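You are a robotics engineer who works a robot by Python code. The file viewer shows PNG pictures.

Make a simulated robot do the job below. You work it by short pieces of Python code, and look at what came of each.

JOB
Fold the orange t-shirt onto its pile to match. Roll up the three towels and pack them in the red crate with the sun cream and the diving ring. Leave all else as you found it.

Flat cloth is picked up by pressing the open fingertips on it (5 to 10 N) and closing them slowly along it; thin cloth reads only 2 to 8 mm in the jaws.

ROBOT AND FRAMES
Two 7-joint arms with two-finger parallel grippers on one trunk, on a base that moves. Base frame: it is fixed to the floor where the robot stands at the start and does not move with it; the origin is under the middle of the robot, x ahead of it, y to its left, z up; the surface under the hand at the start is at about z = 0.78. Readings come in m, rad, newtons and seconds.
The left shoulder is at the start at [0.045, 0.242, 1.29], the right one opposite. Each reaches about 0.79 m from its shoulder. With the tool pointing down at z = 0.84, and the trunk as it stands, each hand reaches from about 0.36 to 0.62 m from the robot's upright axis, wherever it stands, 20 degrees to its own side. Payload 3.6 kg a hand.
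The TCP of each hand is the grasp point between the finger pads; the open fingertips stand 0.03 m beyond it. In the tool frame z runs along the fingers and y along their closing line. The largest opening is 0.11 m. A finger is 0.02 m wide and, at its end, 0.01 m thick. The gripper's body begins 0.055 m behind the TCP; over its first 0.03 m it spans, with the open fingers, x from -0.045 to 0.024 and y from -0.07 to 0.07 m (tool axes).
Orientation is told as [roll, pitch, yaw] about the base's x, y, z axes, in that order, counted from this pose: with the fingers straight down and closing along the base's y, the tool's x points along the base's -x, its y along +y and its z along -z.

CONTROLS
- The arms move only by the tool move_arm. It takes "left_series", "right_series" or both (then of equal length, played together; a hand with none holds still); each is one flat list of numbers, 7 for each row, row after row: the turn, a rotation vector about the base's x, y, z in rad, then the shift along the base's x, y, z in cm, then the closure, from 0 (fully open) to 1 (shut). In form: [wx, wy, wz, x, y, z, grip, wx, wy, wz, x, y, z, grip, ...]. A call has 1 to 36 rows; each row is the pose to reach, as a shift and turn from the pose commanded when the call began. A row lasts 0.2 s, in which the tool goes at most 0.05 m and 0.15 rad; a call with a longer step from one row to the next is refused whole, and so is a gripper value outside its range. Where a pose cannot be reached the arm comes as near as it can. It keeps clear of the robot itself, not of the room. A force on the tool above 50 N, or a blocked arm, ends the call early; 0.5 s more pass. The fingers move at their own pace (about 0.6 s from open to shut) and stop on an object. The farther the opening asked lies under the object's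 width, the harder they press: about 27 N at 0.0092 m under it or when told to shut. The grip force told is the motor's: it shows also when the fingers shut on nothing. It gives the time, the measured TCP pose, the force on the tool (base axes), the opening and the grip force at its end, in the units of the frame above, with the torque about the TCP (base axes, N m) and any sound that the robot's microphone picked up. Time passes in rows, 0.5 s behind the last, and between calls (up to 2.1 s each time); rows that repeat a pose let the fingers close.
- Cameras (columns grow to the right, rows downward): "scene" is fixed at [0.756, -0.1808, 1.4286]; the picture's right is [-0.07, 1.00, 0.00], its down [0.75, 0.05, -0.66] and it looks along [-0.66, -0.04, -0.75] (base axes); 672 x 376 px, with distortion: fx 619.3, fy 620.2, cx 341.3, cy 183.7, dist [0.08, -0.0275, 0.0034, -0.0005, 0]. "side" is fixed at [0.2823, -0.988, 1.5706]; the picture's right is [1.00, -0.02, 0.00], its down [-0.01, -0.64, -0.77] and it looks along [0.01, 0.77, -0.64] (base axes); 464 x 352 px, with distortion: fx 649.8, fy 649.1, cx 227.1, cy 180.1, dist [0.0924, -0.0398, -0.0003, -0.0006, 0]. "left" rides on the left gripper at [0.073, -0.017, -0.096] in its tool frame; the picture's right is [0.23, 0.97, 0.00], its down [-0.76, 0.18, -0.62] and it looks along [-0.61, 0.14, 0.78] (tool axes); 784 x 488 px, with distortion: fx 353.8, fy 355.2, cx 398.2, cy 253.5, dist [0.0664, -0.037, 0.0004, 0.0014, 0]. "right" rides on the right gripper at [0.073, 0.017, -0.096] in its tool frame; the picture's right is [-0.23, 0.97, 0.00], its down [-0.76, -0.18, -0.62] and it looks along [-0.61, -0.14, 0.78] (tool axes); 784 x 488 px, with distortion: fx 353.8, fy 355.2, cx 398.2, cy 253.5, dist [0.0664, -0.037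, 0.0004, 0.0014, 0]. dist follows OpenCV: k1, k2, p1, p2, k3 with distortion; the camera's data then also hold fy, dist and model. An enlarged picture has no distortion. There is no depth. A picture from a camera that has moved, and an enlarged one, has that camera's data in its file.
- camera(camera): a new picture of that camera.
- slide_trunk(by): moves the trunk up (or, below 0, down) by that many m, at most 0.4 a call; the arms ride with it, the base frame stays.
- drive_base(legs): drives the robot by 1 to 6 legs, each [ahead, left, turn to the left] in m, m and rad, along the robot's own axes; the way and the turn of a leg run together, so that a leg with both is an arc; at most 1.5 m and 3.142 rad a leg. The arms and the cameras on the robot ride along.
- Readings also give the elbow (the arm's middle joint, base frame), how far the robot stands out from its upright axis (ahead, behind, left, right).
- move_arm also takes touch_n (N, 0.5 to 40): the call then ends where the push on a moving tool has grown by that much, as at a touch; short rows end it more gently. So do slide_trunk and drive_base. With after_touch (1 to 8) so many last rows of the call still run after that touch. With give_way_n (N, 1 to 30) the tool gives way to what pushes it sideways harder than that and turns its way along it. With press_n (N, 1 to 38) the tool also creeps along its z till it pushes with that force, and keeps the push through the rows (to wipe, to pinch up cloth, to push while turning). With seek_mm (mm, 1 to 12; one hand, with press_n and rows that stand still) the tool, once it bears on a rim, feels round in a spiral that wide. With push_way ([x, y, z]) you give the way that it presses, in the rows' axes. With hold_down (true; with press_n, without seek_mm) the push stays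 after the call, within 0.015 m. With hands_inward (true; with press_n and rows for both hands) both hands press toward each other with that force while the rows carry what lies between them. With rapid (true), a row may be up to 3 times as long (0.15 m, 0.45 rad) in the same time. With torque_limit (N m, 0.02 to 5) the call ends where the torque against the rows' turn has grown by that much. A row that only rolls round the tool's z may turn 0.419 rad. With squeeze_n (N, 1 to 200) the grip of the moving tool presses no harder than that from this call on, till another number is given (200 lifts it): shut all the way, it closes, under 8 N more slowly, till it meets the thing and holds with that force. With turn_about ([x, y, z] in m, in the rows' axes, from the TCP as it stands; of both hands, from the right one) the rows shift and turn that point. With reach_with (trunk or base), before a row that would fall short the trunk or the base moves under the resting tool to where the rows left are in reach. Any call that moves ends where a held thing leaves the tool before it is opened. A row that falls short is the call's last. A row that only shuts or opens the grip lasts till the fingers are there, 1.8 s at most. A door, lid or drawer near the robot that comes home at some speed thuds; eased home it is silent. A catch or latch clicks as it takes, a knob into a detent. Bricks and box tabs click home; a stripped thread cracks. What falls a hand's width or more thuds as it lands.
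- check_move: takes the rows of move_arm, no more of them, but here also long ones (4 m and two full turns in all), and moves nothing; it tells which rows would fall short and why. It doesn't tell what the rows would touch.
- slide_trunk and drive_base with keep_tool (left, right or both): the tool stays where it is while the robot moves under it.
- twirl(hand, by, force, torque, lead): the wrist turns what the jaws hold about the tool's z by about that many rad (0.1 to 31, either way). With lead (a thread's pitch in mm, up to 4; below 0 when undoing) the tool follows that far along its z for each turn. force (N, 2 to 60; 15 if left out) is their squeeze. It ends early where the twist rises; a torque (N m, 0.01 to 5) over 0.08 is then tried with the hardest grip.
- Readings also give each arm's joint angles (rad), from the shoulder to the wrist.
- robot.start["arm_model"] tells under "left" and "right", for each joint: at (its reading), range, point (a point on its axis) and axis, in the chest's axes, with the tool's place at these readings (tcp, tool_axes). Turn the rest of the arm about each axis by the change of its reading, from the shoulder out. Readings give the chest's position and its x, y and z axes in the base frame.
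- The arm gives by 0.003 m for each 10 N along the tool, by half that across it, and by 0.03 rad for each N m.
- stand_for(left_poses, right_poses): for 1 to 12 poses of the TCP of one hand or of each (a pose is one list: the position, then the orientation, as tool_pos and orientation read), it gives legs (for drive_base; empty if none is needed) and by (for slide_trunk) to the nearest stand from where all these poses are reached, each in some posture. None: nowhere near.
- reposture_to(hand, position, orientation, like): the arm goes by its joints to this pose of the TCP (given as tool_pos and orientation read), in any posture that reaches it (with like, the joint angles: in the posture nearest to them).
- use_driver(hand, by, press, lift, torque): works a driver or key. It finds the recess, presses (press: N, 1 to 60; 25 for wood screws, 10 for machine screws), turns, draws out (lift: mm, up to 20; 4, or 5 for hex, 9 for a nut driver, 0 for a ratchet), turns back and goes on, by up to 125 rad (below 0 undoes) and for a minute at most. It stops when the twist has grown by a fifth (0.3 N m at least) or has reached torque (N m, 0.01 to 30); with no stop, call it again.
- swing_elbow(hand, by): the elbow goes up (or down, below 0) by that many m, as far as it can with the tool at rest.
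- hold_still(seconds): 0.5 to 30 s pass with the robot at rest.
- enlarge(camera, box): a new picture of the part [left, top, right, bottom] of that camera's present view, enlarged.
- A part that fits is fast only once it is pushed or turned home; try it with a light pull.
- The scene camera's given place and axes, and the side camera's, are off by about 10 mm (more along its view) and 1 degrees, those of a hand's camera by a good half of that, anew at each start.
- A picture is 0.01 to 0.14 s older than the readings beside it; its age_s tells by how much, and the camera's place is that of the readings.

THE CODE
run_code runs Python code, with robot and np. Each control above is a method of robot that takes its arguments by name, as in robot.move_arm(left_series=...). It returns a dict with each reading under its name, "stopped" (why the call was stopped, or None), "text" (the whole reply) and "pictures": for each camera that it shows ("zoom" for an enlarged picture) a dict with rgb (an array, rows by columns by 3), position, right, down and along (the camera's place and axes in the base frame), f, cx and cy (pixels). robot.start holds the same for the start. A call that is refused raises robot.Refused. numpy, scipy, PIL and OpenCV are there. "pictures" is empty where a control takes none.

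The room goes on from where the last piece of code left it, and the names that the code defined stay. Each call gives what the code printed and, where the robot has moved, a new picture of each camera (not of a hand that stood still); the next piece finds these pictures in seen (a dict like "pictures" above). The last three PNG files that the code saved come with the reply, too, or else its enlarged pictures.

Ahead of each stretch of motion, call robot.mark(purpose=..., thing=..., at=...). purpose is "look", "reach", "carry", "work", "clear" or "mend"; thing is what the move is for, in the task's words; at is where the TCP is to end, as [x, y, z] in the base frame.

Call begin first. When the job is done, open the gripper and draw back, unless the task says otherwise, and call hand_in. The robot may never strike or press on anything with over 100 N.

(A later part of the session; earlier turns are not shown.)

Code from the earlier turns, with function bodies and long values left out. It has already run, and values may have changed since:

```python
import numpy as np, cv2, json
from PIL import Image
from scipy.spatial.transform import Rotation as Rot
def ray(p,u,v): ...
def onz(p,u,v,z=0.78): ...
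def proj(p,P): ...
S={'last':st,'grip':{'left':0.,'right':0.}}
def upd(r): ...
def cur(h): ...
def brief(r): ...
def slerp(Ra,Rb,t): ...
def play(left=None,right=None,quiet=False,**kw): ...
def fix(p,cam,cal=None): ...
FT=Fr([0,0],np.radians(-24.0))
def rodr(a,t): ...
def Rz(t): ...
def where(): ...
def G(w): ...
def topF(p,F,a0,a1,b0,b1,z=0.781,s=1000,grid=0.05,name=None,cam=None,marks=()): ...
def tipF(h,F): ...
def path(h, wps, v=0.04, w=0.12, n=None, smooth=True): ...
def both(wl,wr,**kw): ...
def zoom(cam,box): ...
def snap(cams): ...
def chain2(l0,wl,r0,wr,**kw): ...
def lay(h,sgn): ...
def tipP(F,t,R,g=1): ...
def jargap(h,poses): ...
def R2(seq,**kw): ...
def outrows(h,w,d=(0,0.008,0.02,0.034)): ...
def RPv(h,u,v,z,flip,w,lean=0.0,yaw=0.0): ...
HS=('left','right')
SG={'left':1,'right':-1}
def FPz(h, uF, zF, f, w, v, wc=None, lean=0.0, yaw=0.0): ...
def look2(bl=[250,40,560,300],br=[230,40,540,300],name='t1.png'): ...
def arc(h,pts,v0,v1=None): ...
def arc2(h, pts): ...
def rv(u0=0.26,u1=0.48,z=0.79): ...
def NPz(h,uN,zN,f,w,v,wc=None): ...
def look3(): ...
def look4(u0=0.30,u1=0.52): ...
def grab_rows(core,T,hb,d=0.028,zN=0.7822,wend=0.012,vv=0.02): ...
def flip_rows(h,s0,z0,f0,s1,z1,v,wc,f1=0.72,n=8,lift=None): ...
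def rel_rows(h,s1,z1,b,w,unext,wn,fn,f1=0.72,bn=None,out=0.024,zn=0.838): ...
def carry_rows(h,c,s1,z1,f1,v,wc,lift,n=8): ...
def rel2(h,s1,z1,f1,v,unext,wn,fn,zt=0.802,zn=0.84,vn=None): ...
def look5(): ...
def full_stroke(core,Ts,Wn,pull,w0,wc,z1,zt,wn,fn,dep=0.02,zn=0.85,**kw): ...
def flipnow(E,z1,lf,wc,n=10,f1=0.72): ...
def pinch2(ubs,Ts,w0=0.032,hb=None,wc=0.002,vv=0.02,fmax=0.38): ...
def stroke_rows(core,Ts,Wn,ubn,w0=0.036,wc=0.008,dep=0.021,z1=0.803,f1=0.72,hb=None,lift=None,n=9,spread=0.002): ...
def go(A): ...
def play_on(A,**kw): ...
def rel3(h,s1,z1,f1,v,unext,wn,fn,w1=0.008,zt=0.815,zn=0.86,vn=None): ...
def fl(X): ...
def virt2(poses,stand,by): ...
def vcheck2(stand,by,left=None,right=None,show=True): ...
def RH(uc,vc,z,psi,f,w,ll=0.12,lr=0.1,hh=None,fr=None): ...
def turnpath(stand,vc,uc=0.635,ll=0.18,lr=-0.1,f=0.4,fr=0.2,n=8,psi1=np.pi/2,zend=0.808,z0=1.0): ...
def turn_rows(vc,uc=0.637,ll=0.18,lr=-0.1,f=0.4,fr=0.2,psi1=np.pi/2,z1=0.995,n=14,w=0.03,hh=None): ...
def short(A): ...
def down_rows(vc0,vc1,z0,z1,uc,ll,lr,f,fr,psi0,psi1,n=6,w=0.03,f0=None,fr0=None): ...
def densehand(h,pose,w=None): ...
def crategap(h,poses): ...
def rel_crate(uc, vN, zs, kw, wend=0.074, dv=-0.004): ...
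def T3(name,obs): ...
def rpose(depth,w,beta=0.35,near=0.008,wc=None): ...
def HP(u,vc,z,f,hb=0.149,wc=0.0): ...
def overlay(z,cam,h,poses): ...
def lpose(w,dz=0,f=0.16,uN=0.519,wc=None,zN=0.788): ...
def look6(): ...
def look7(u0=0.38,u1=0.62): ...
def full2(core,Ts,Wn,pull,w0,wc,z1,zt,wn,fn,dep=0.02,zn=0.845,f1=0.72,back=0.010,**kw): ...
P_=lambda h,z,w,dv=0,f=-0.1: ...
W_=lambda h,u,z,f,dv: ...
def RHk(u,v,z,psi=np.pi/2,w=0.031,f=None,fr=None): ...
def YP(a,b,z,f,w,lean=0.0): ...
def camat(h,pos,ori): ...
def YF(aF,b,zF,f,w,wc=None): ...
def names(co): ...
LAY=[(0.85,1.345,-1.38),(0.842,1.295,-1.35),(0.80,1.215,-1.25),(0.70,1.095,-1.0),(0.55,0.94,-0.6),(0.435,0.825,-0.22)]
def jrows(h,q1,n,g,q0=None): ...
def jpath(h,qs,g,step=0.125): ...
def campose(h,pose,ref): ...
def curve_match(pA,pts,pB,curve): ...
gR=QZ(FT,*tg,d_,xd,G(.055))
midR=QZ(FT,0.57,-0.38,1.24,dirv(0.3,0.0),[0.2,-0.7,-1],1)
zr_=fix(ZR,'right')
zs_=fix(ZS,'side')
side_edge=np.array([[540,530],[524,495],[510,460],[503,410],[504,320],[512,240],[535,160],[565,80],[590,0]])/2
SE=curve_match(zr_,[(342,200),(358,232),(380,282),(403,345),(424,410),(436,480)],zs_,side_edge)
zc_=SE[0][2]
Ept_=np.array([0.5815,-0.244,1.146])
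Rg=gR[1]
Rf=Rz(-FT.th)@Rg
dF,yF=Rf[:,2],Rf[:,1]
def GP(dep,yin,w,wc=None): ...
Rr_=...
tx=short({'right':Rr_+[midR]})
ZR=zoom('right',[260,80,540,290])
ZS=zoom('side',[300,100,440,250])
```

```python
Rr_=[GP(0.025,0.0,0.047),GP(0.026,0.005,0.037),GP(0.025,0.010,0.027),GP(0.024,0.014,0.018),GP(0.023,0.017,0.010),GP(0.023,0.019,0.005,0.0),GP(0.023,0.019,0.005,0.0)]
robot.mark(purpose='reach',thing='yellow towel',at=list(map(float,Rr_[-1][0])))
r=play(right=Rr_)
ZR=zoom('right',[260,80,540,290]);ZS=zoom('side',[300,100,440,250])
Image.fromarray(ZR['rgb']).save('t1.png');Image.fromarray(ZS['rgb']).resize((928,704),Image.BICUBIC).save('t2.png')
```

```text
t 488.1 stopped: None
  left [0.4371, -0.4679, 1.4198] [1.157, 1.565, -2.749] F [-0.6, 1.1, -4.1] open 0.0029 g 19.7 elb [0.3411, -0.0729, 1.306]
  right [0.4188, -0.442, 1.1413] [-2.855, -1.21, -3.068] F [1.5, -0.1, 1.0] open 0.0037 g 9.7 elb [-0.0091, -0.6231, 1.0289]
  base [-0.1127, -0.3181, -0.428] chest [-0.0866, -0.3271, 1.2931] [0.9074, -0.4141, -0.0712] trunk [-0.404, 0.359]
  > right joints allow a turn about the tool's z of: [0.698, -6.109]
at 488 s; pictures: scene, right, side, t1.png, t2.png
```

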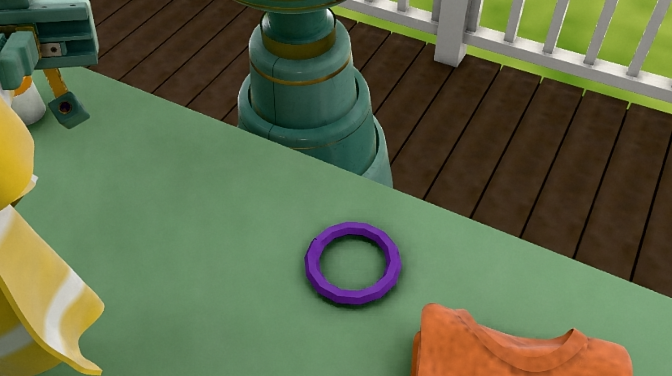

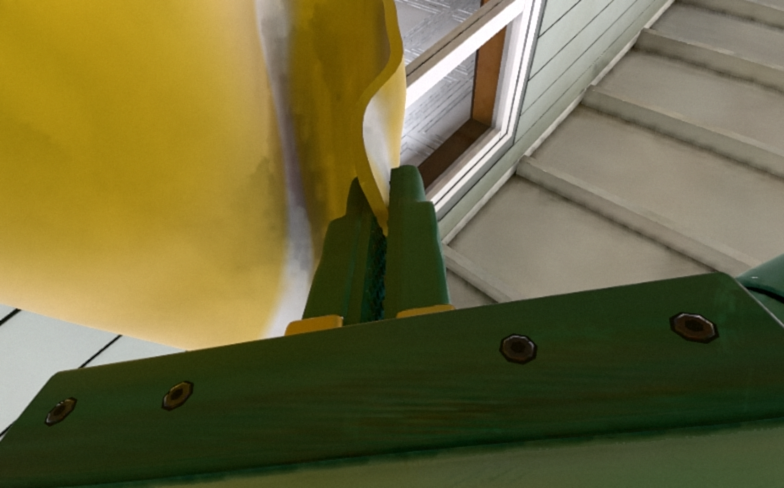

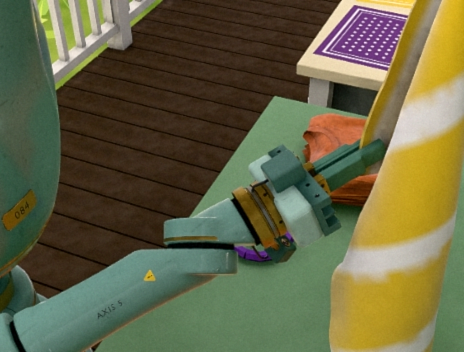

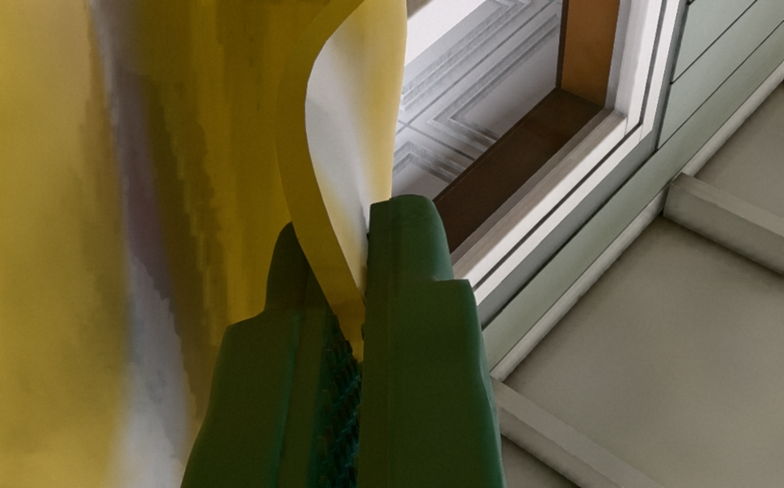

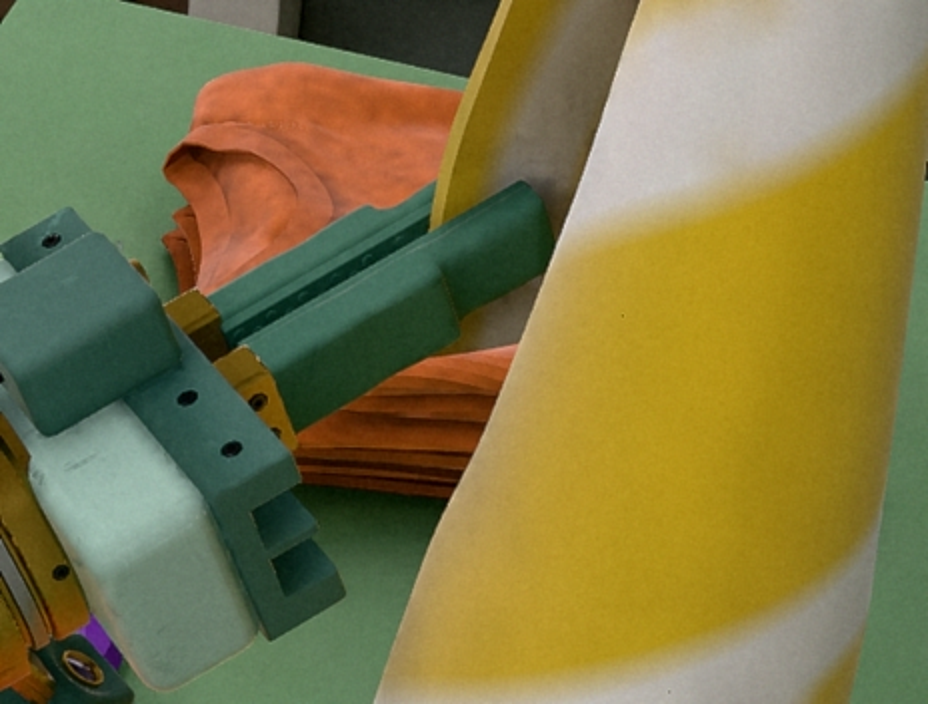

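```python
LR=0.25;VY=-0.335
def HY(u,z,f,hb=0.141,wc=0.0,vc=None):
    vc=VY if vc is None else vc
    return (RPv('left',u,vc+hb,z,f,wc),RPv('right',u,vc-hb,z,f,wc,LR))
tl=tipF('left',FT);tr=tipF('right',FT);D0=np.linalg.norm(tl-tr);c0=(tl+tr)/2;d0=(tl-tr)/D0;d1=np.array([0,1.,0]);print(D0)
ax=np.cross(d0,d1);an=np.arctan2(np.linalg.norm(ax),d0@d1);ax/=np.linalg.norm(ax)
fin=HY(0.66,1.40,-1.25,0.139);A={'left':[],'right':[]};n_=22
for t in np.arange(1,n_+1)/n_:
    s_=t*0.4+0.6*(1-np.cos(np.pi*t))/2
    d_=rodr(ax,an*s_)@d0+np.array([0.22*np.sin(np.pi*s_**0.6),0,0]);d_/=np.linalg.norm(d_);d_*=(D0+(0.278-D0)*s_-0.008*np.sin(np.pi*s_))/2
    cc=c0+(np.array([0.66,VY,1.40])-c0)*s_+np.array([0.012*np.sin(np.pi*s_**0.6),0,0])
    A['left'].append(tipP(FT,cc+d_,slerp(cur('left')[1],fin[0][1],s_)));A['right'].append(tipP(FT,cc-d_,slerp(cur('right')[1],fin[1][1],s_)))
print([fl(p_[0]+0.03*p_[1][:,2]).tolist() for p_ in A['right'][2::4]])
tx=short({h:A[h]+[HY(*x_)[i] for x_ in LAY[:4]] for i,h in enumerate(HS)});print(tx)
robot.mark(purpose='work',thing='yellow towel',at=list(map(float,A['right'][-1][0])))
if 'every row' in tx:
    r=play(**A);print(np.round(S['last']['right_joint angles'],2))
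```

```text
0.2746242239019808
[[0.576, -0.241, 1.163], [0.584, -0.299, 1.194], [0.602, -0.369, 1.245], [0.627, -0.429, 1.311], [0.65, -0.463, 1.371]]
every row is in reach
t 493.5 stopped: None
  left [0.4967, -0.4362, 1.4098] [1.251, 0.002, -1.985] F [-0.9, 0.8, -3.3] open 0.0029 g 20.1 elb [0.3399, -0.1621, 1.259]
  right [0.382, -0.6967, 1.4093] [-1.257, -0.08, 1.391] F [1.8, 0.9, 0.3] open 0.0035 g 9.2 elb [-0.0621, -0.786, 1.4709]
  base [-0.1127, -0.318, -0.428] chest [-0.0865, -0.3272, 1.2927] [0.9074, -0.4141, -0.0715] trunk [-0.404, 0.359]
  > left joints allow a turn about the tool's z of: [3.142, -4.014]
  > right joints allow a turn about the tool's z of: [3.142, -3.316]
[ 2.45  0.64 -2.09  1.76  1.23 -0.79  0.02]
at 494 s; pictures: scene, right, left, side
```

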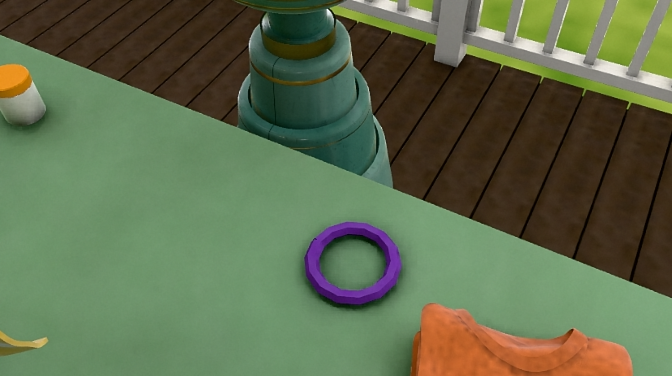

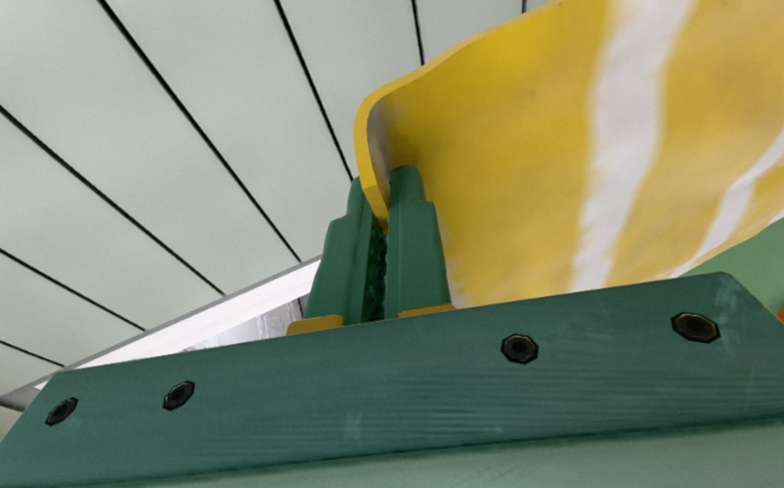

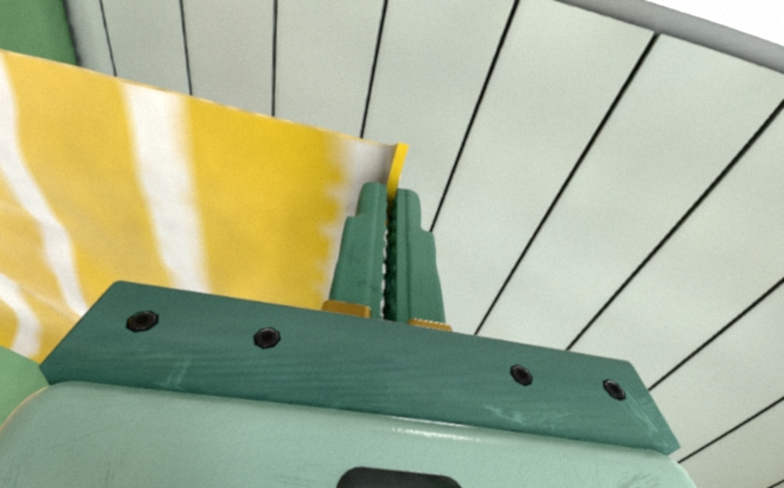

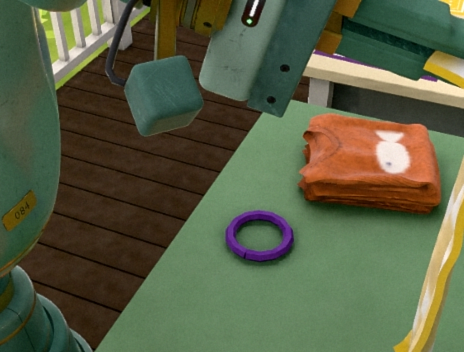

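```python
look2([0,150,260,400],[560,80,784,300],'t1.png')
a=zoom('side',[330,40,464,352]);Image.fromarray(a['rgb']).resize((928,704),Image.BICUBIC).save('t2.png')
a=zoom('scene',[0,280,160,376]);Image.fromarray(a['rgb']).save('t3.png')
```

```text
at 496 s; pictures: t1.png, t2.png, t3.png
```

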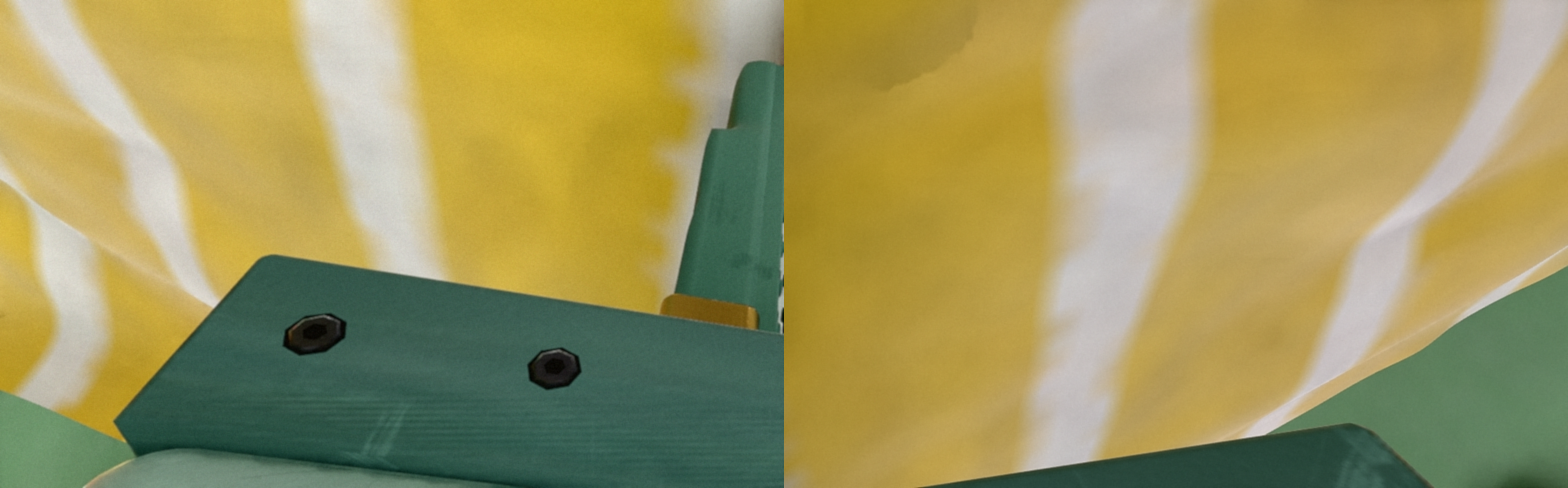

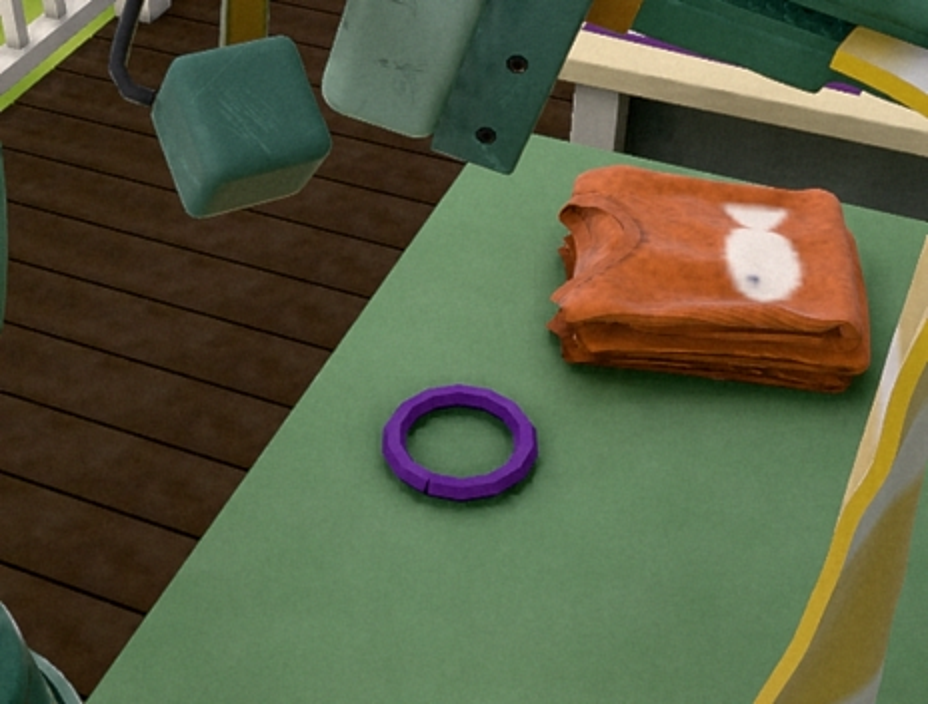

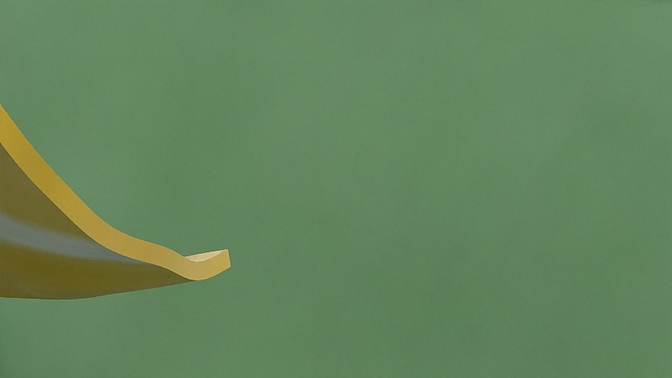

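```python
PH=snap(['left','right'])
def intool(h,px):
    q_=fix(PH[h],h);c_c,r_r=ray(q_,*px);p_,R_=cur(h);t=((p_-c_c)@R_[:,1])/(r_r@R_[:,1]);return np.round(R_.T@(c_c+r_r*t-p_),3)
print(proj(fix(PH['left'],'left'),np.array([cur('left')[0]+cur('left')[1]@np.array([x_,0,0.03]) for x_ in(0.01,0.02,0.03)])).round(0).tolist())
print(proj(fix(PH['right'],'right'),np.array([cur('right')[0]+cur('right')[1]@np.array([x_,0,0.03]) for x_ in(0.01,0.02,0.03)])).round(0).tolist())
ps_=fix(PH['left'],'left')
print('bottom edge left cam',[fl(onz(ps_,*px,0.80)).tolist() for px in[(5,352),(40,362)]])
FULL=LAY+[(0.405,0.802,-0.1)]
vcheck2(where(),-0.164,[HY(0.66,1.40,-1.25)[0]]+[HY(*x_,0.144)[0] for x_ in FULL],[HY(0.66,1.40,-1.25)[1]]+[HY(*x_,0.144)[1] for x_ in FULL])
print(short({h:[HY(*x_,0.144)[i] for x_ in FULL] for i,h in enumerate(HS)}))
```

```text
[[392.0, 189.0], [397.0, 167.0], [404.0, 143.0]]
[[382.0, 171.0], [375.0, 145.0], [368.0, 116.0]]
bottom edge left cam [[0.722, -0.774, 0.8], [0.755, -0.846, 0.8]]
[ 0.03 -0.34 -0.01] -0.164 every row is in reach
every row is in reach
at 498 s; pictures: scene, side
```

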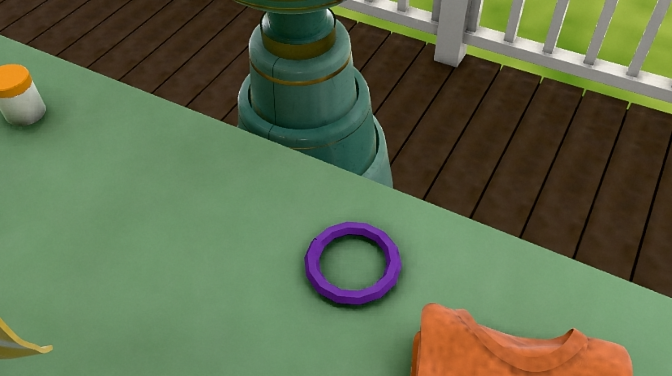

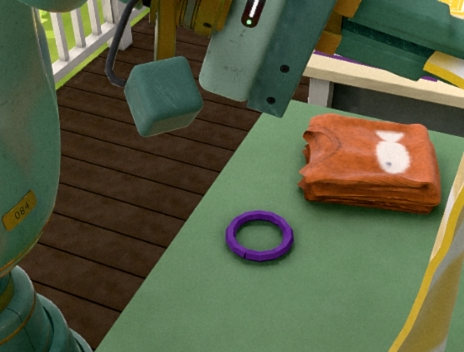

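```python
robot.mark(purpose='work',thing='yellow towel',at=list(map(float,HY(0.405,0.802,-0.1)[0][0])))
r=upd(robot.slide_trunk(by=-0.157,keep_tool='both'));brief(r)
print(tipF('left',FT),tipF('right',FT))
WPs=[HY(0.76,1.39,-1.32),HY(0.85,1.36,-1.38)]
A=both([x_[0] for x_ in WPs],[x_[1] for x_ in WPs],v=0.022)
WP2=[HY(*x_) for x_ in[(0.842,1.30,-1.35),(0.80,1.215,-1.25),(0.70,1.095,-1.0),(0.55,0.94,-0.6),(0.435,0.825,-0.22),(0.405,0.802,-0.1)]]
A2=chain2(A['left'],[x_[0] for x_ in WP2],A['right'],[x_[1] for x_ in WP2],v=0.031)
print(len(A2['left']),short(A2),jargap('right',A2['right']))
```

```text
t 500.6 stopped: None
  left [0.4962, -0.4363, 1.4109] [1.253, 0.002, -1.985] F [-1.0, 1.0, -3.3] open 0.0029 g 20.1 elb [0.3609, -0.2191, 1.2189]
  right [0.3813, -0.696, 1.4099] [-1.258, -0.078, 1.391] F [1.7, 0.7, 0.3] open 0.0035 g 9.7 elb [-0.0479, -0.7701, 1.361]
  base [-0.1128, -0.318, -0.428] chest [-0.045, -0.3466, 1.1366] [0.8914, -0.4068, -0.1996] trunk [-0.247, 0.516]
[ 0.65925784 -0.19660518  1.4015258 ] [ 0.65898562 -0.47328046  1.40069645]
32 every row is in reach 0.036
at 501 s; pictures: scene, side
```

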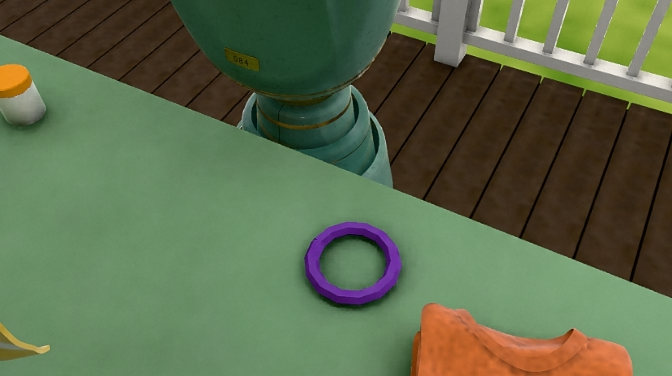

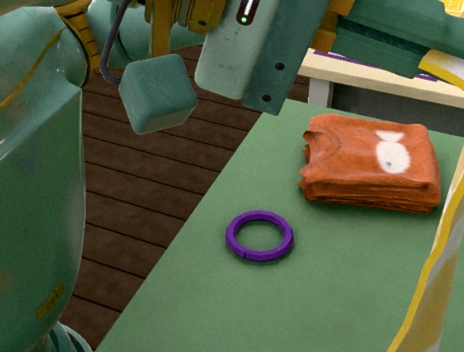

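```python
r=go(A2)
VT=VY;HB=0.141
PH=snap(['left','right'])
a=topF(PH['left'],FT,0.36,0.98,VT+0.0,VT+0.25,z=0.785,s=1400,grid=0.05,cam='left');b=topF(PH['right'],FT,0.36,0.98,VT-0.25,VT-0.0,z=0.785,s=1400,grid=0.05,cam='right')
Image.fromarray(np.hstack([a,b])).save('t1.png')
```

```text
every row is in reach
t 509.1 stopped: None
  left [0.2889, -0.341, 0.8315] [0.101, -0.005, -1.988] F [-0.7, -2.2, -0.3] open 0.0027 g 19.7 elb [0.31, -0.0549, 0.9421]
  right [0.1711, -0.606, 0.8308] [-0.103, -0.255, 1.176] F [0.8, 1.8, -0.4] open 0.0035 g 9.5 elb [0.0, -0.8599, 1.1469]
  base [-0.1127, -0.3181, -0.428] chest [-0.0447, -0.3466, 1.137] [0.8915, -0.4069, -0.1993] trunk [-0.247, 0.516]
  > left joints allow a turn about the tool's z of: [3.84, -2.269]
  > right joints allow a turn about the tool's z of: [2.618, -3.316]
at 509 s; pictures: scene, right, left, side, t1.png
```

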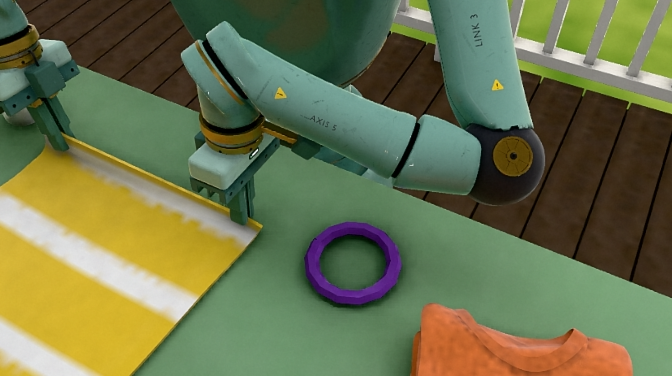

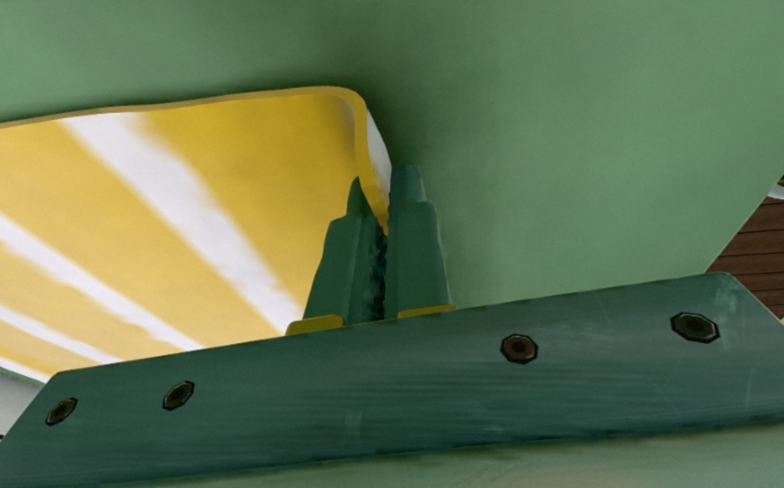

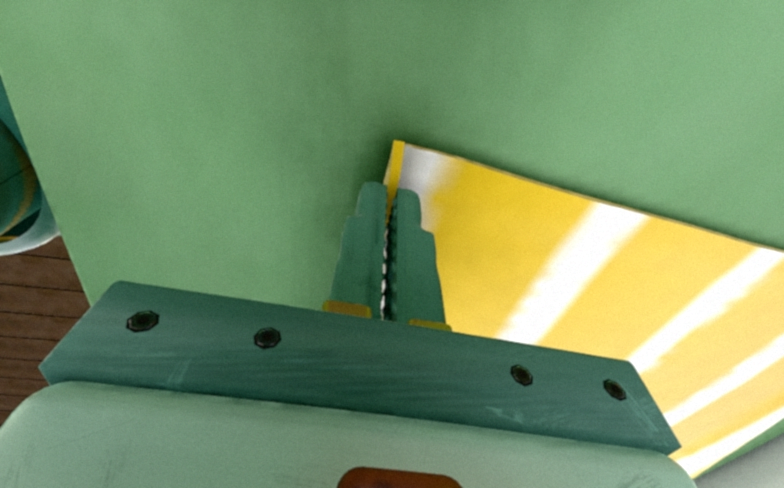

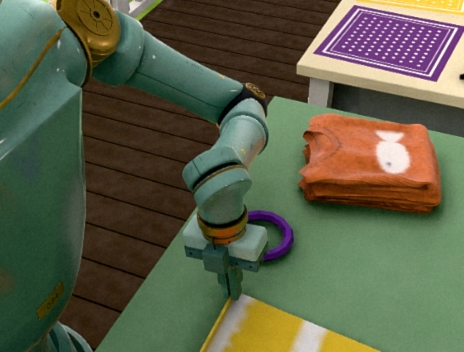

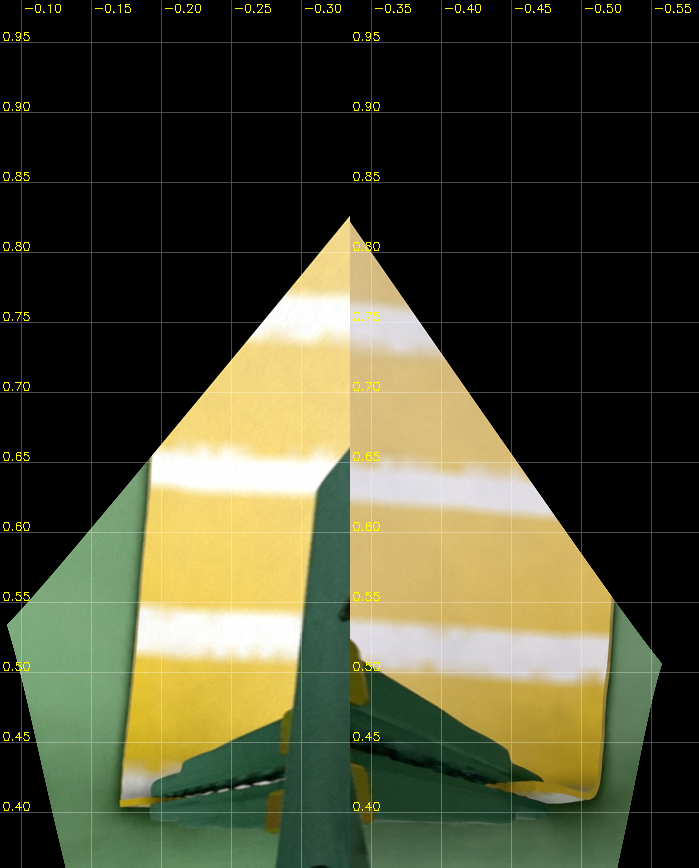

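```python
def leaned(h,pose,lean):
    # lean a pose about its fingertip, keeping its flip
    p_,R_,g_=pose;tip=p_+0.03*R_[:,2];zl=Rz(-FT.th)@R_[:,2];f_=np.arctan2(-zl[0],-zl[2]);u_,v_=FT.l(tip)
    return RPv(h,u_,v_,tip[2],f_,0.11*(1-g_),lean)
VT=-0.342;HB=0.139
E={'left':0.484,'right':0.459}
A=flipnow(E,0.798,0.024,{'left':0.0,'right':0.0},n=10,f1=0.72)
A['right']=[leaned('right',p_,LR+(0.14-LR)*(i_+1)/10) for i_,p_ in enumerate(A['right'])]
B={h:rel2(h,E[h],0.798,0.72,VT+SG[h]*0.141,{'left':0.456,'right':0.438}[h],0.032,-0.2,zt=0.802,zn=0.84,vn=-0.344+SG[h]*0.149) for h in HS}
B['right']=[leaned('right',p_,max(0,0.14-0.035*(i_+1))) for i_,p_ in enumerate(B['right'])]
AB={h:A[h]+B[h] for h in HS}
print(jargap('right',AB['right']),max(Rot.from_matrix(a_[1]@b_[1].T).magnitude() for h in HS for a_,b_ in zip(AB[h],AB[h][1:])))
robot.mark(purpose='work',thing='yellow towel',at=list(map(float,B['left'][-1][0])))
r=go(AB);VT=-0.344;HB=0.149;look7(0.38,0.68)
```

```text
0.052 0.1443017618462873
every row is in reach
t 514.0 stopped: None
  left [0.3321, -0.3606, 0.8686] [0.197, 0.0, -1.991] F [-0.6, -0.6, 0.2] open 0.0325 g 0.0 elb [0.3529, -0.0648, 1.0081]
  right [0.1941, -0.626, 0.8693] [-0.197, 0.005, 1.15] F [0.0, 0.0, -0.1] open 0.0317 g 0.1 elb [0.0269, -0.8458, 1.1551]
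  base [-0.1128, -0.318, -0.428] chest [-0.0446, -0.3465, 1.1364] [0.8914, -0.4067, -0.2] trunk [-0.247, 0.516]
  > left joints allow a turn about the tool's z of: [3.84, -2.443]
  > right joints allow a turn about the tool's z of: [2.443, -3.491]
at 514 s; pictures: scene, right, left, side, t1.png, t3.png, t2.png
```

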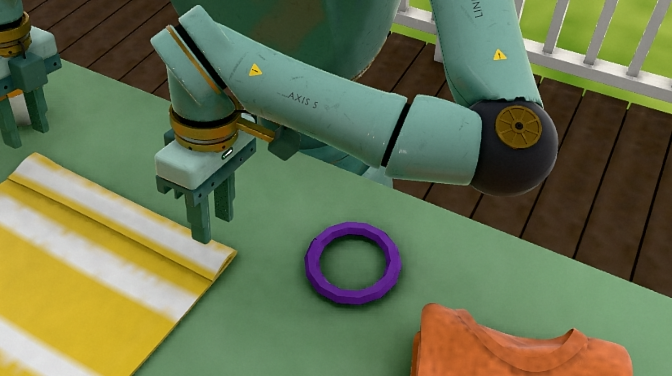

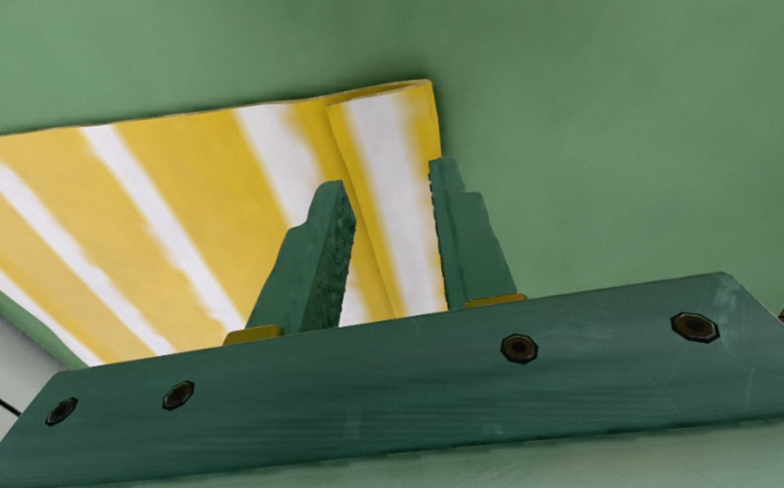

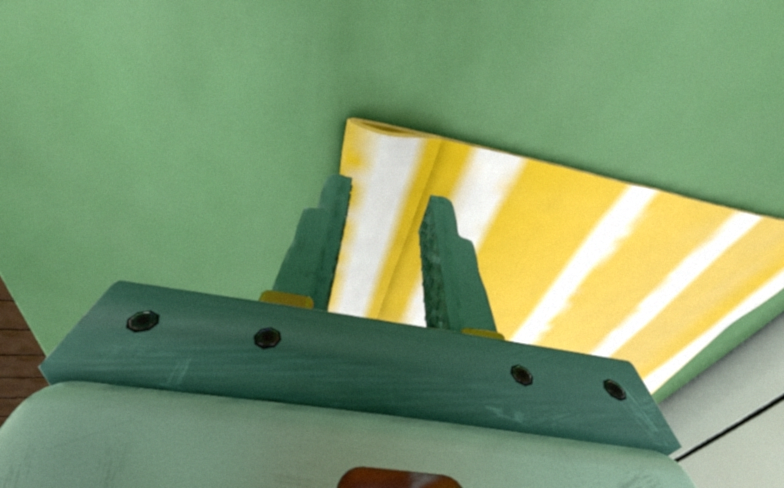

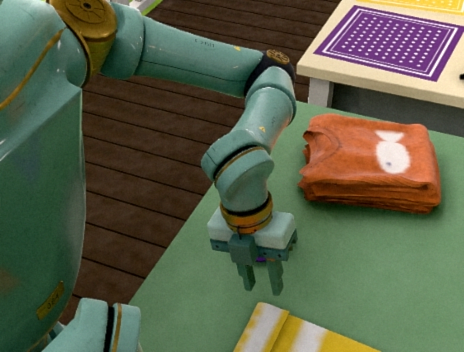

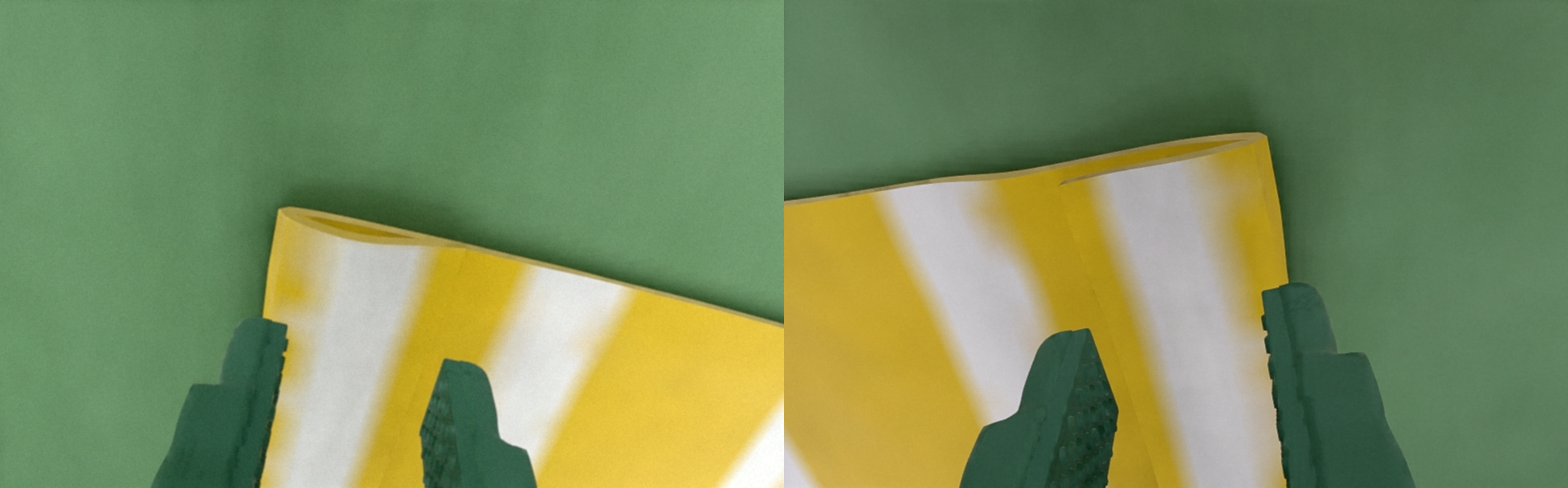

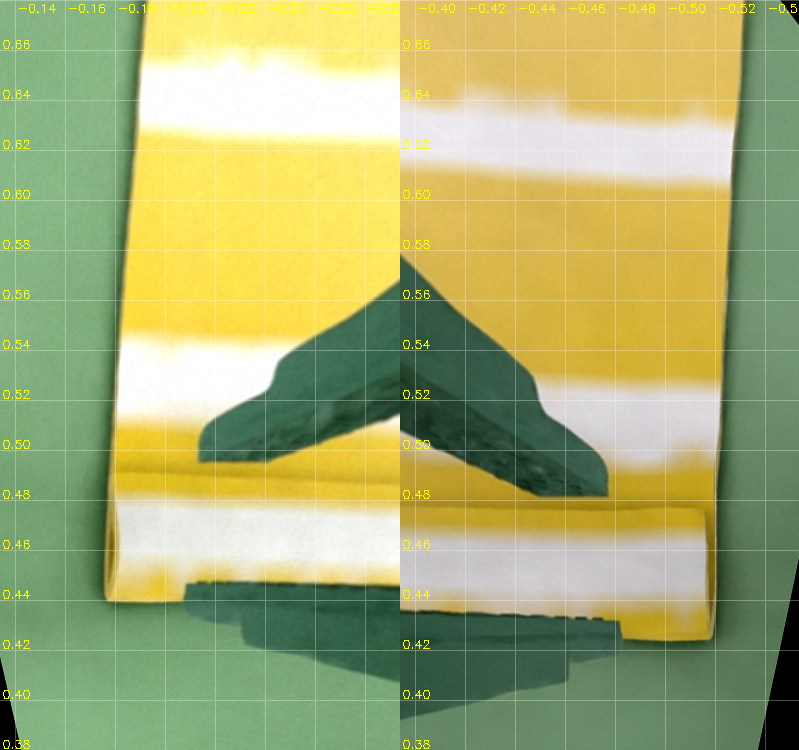

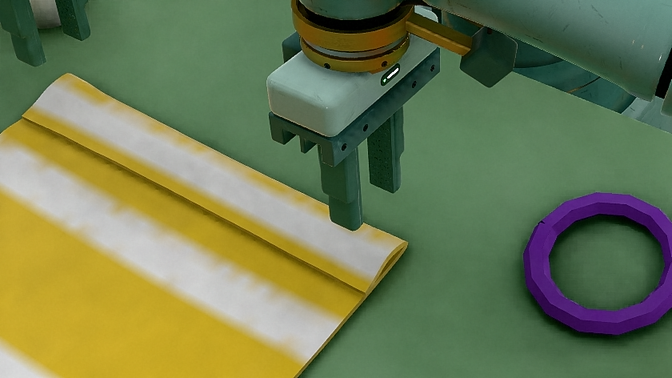

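```python
VT=-0.348;HB=0.149
core={'left':(0.439,0.490),'right':(0.424,0.476)};pull={'left':0.048,'right':0.031}
A,C=pinch2({h:core[h][0] for h in HS},{'left':0.0105,'right':0.0105},w0=0.030,wc=0.002);E={};B={};n_=10
for h in HS:
    uc,zc0,f0=C[h];v_=VT+SG[h]*(HB+0.002)
    for t in(1/3,2/3,1):
        z_=zc0+0.010*t;f_=f0+(-0.12-f0)*t;A[h].append(RPv(h,uc-pull[h]*(0.5*t+0.5*t*t*(3-2*t)),v_,z_,f_,0.002))
    s0=uc-pull[h];E[h]=core[h][1]-pull[h]+0.062-0.02
    for t in np.arange(1,n_+1)/n_:
        s_=0.6*(1-np.cos(np.pi*t))/2+0.4*t
        A[h].append(RPv(h,s0+(E[h]-s0)*s_,v_,z_+(0.802-z_)*t+0.029*max(0,np.sin(np.pi*t**0.85))**0.9,f_+(0.70-f_)*np.clip((t-0.2)/0.7,0,1),0.002))
    B[h]=rel2(h,E[h],0.802,0.70,v_,core[h][1]-pull[h]+0.012,0.034,-0.25,zt=0.805,zn=0.845,vn=VT+SG[h]*HB)
AB={h:A[h]+B[h] for h in HS};print(E,jargap('right',AB['right']))
robot.mark(purpose='work',thing='yellow towel',at=list(map(float,B['left'][-1][0])))
if jargap('right',AB['right'])>0.015: r=go(AB);look7(0.38,0.68)
```

```text
{'left': 0.484, 'right': 0.4869999999999999} 0.038
every row is in reach
t 526.2 stopped: None
  left [0.3274, -0.3638, 0.8742] [0.253, 0.007, -1.992] F [-0.5, -0.3, -0.7] open 0.035 g 0.1 elb [0.3552, -0.0691, 1.01]
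  right [0.2083, -0.6374, 0.8743] [-0.257, 0.002, 1.154] F [0.0, 0.4, -0.1] open 0.0349 g 0.2 elb [0.017, -0.852, 1.1398]
  base [-0.1127, -0.3181, -0.428] chest [-0.0449, -0.3464, 1.1366] [0.8915, -0.4068, -0.1996] trunk [-0.247, 0.516]
  > left joints allow a turn about the tool's z of: [3.84, -2.269]
  > right joints allow a turn about the tool's z of: [2.443, -3.491]
at 526 s; pictures: scene, right, left, side, t1.png, t3.png, t2.png
```

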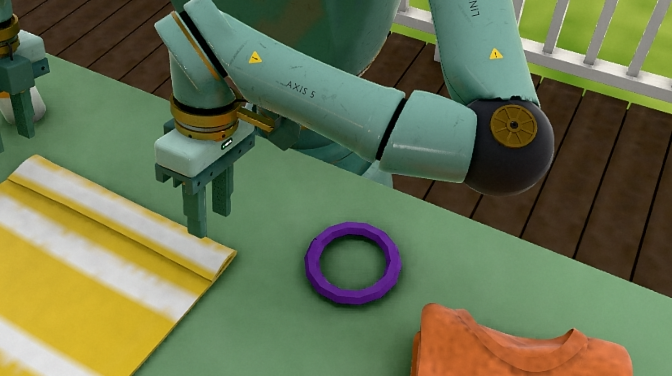

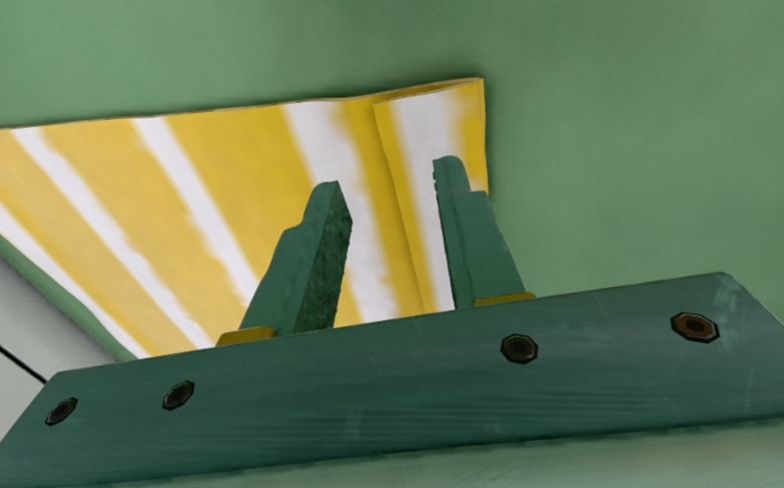

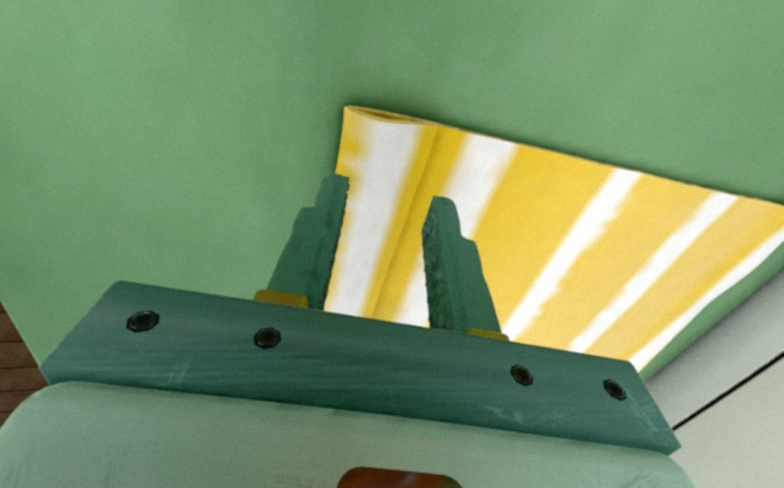

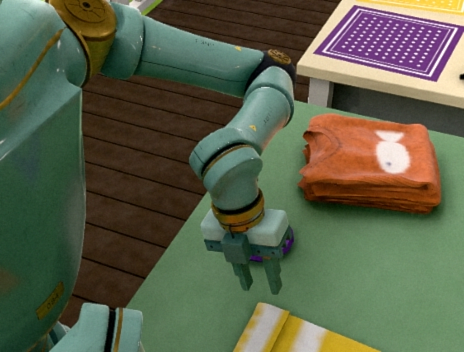

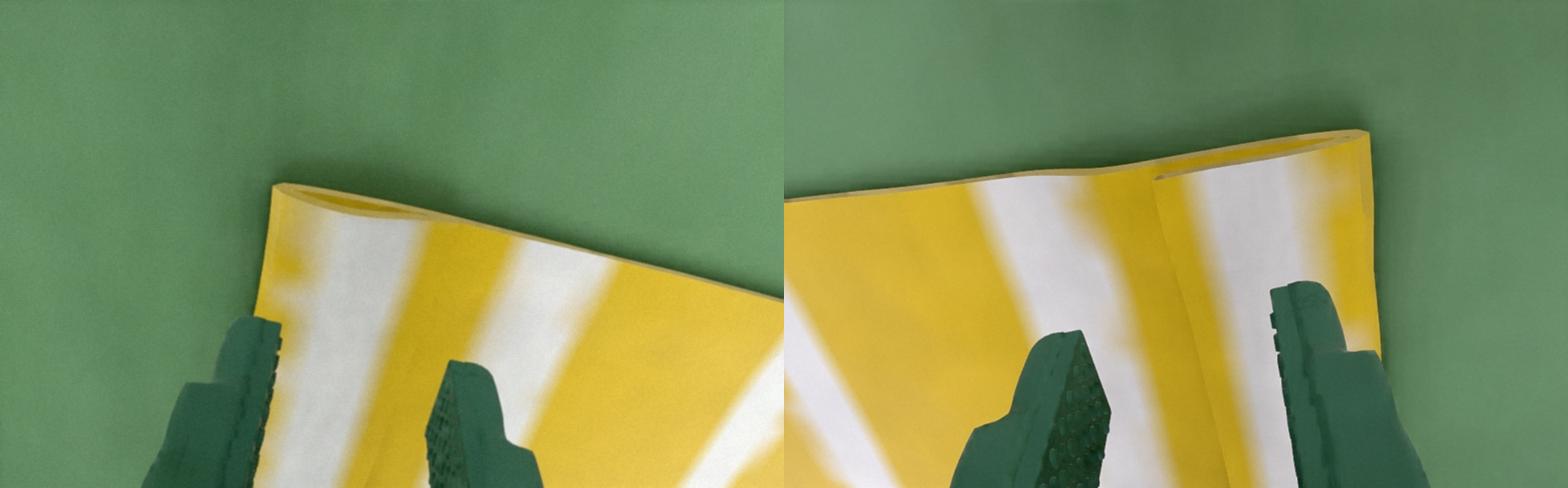

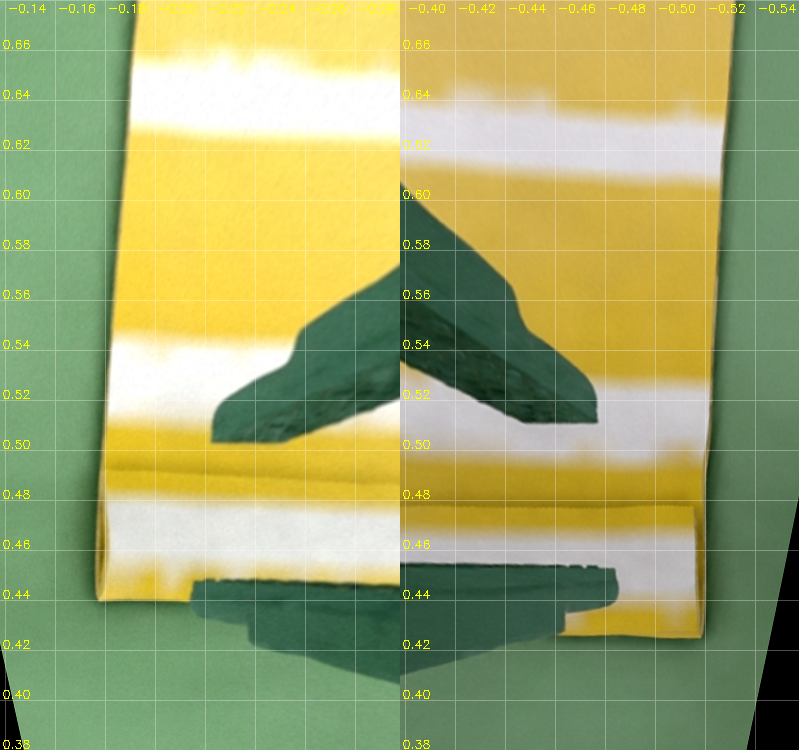

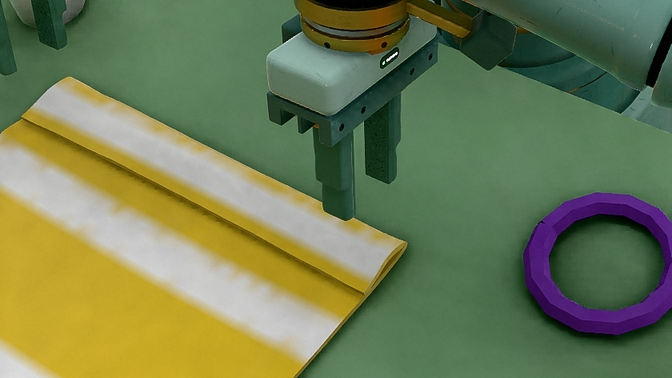

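```python
core={'left':(0.440,0.491),'right':(0.426,0.477)}
A,C=pinch2({h:core[h][0] for h in HS},{'left':0.0062,'right':0.0062},w0=0.031,wc=0.0)
robot.mark(purpose='mend',thing='yellow towel',at=list(map(float,A['left'][-1][0])))
k_=len(A['left'])-4
r=play(**{h:A[h][:k_]+[A[h][k_-1]] for h in HS})
print(C,tipF('left',FT),tipF('right',FT))
look2([280,60,520,240],[280,60,520,240])
```

```text
t 527.4 stopped: None
  left [0.3259, -0.3632, 0.8139] [0.129, -0.004, -1.991] F [0.0, -0.8, 2.2] open 0.0322 g 0.9 elb [0.3379, -0.0649, 0.9769]
  right [0.1921, -0.6292, 0.8141] [-0.124, -0.002, 1.154] F [0.1, 0.1, 1.1] open 0.0318 g 0.4 elb [0.0239, -0.8469, 1.104]
  base [-0.1128, -0.3181, -0.428] chest [-0.0451, -0.3464, 1.1367] [0.8915, -0.4068, -0.1993] trunk [-0.247, 0.516]
  > left joints allow a turn about the tool's z of: [3.491, -2.443]
  > right joints allow a turn about the tool's z of: [2.443, -3.316]
{'left': (np.float64(0.4493704261489394), np.float64(0.7842), np.float64(-0.12939301750546905)), 'right': (np.float64(0.4353704261489394), np.float64(0.7842), np.float64(-0.12939301750546905))} [ 0.44931033 -0.19936835  0.78414951] [ 0.43512112 -0.49660143  0.7843304 ]
at 527 s; pictures: scene, right, left, side, t1.png
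```

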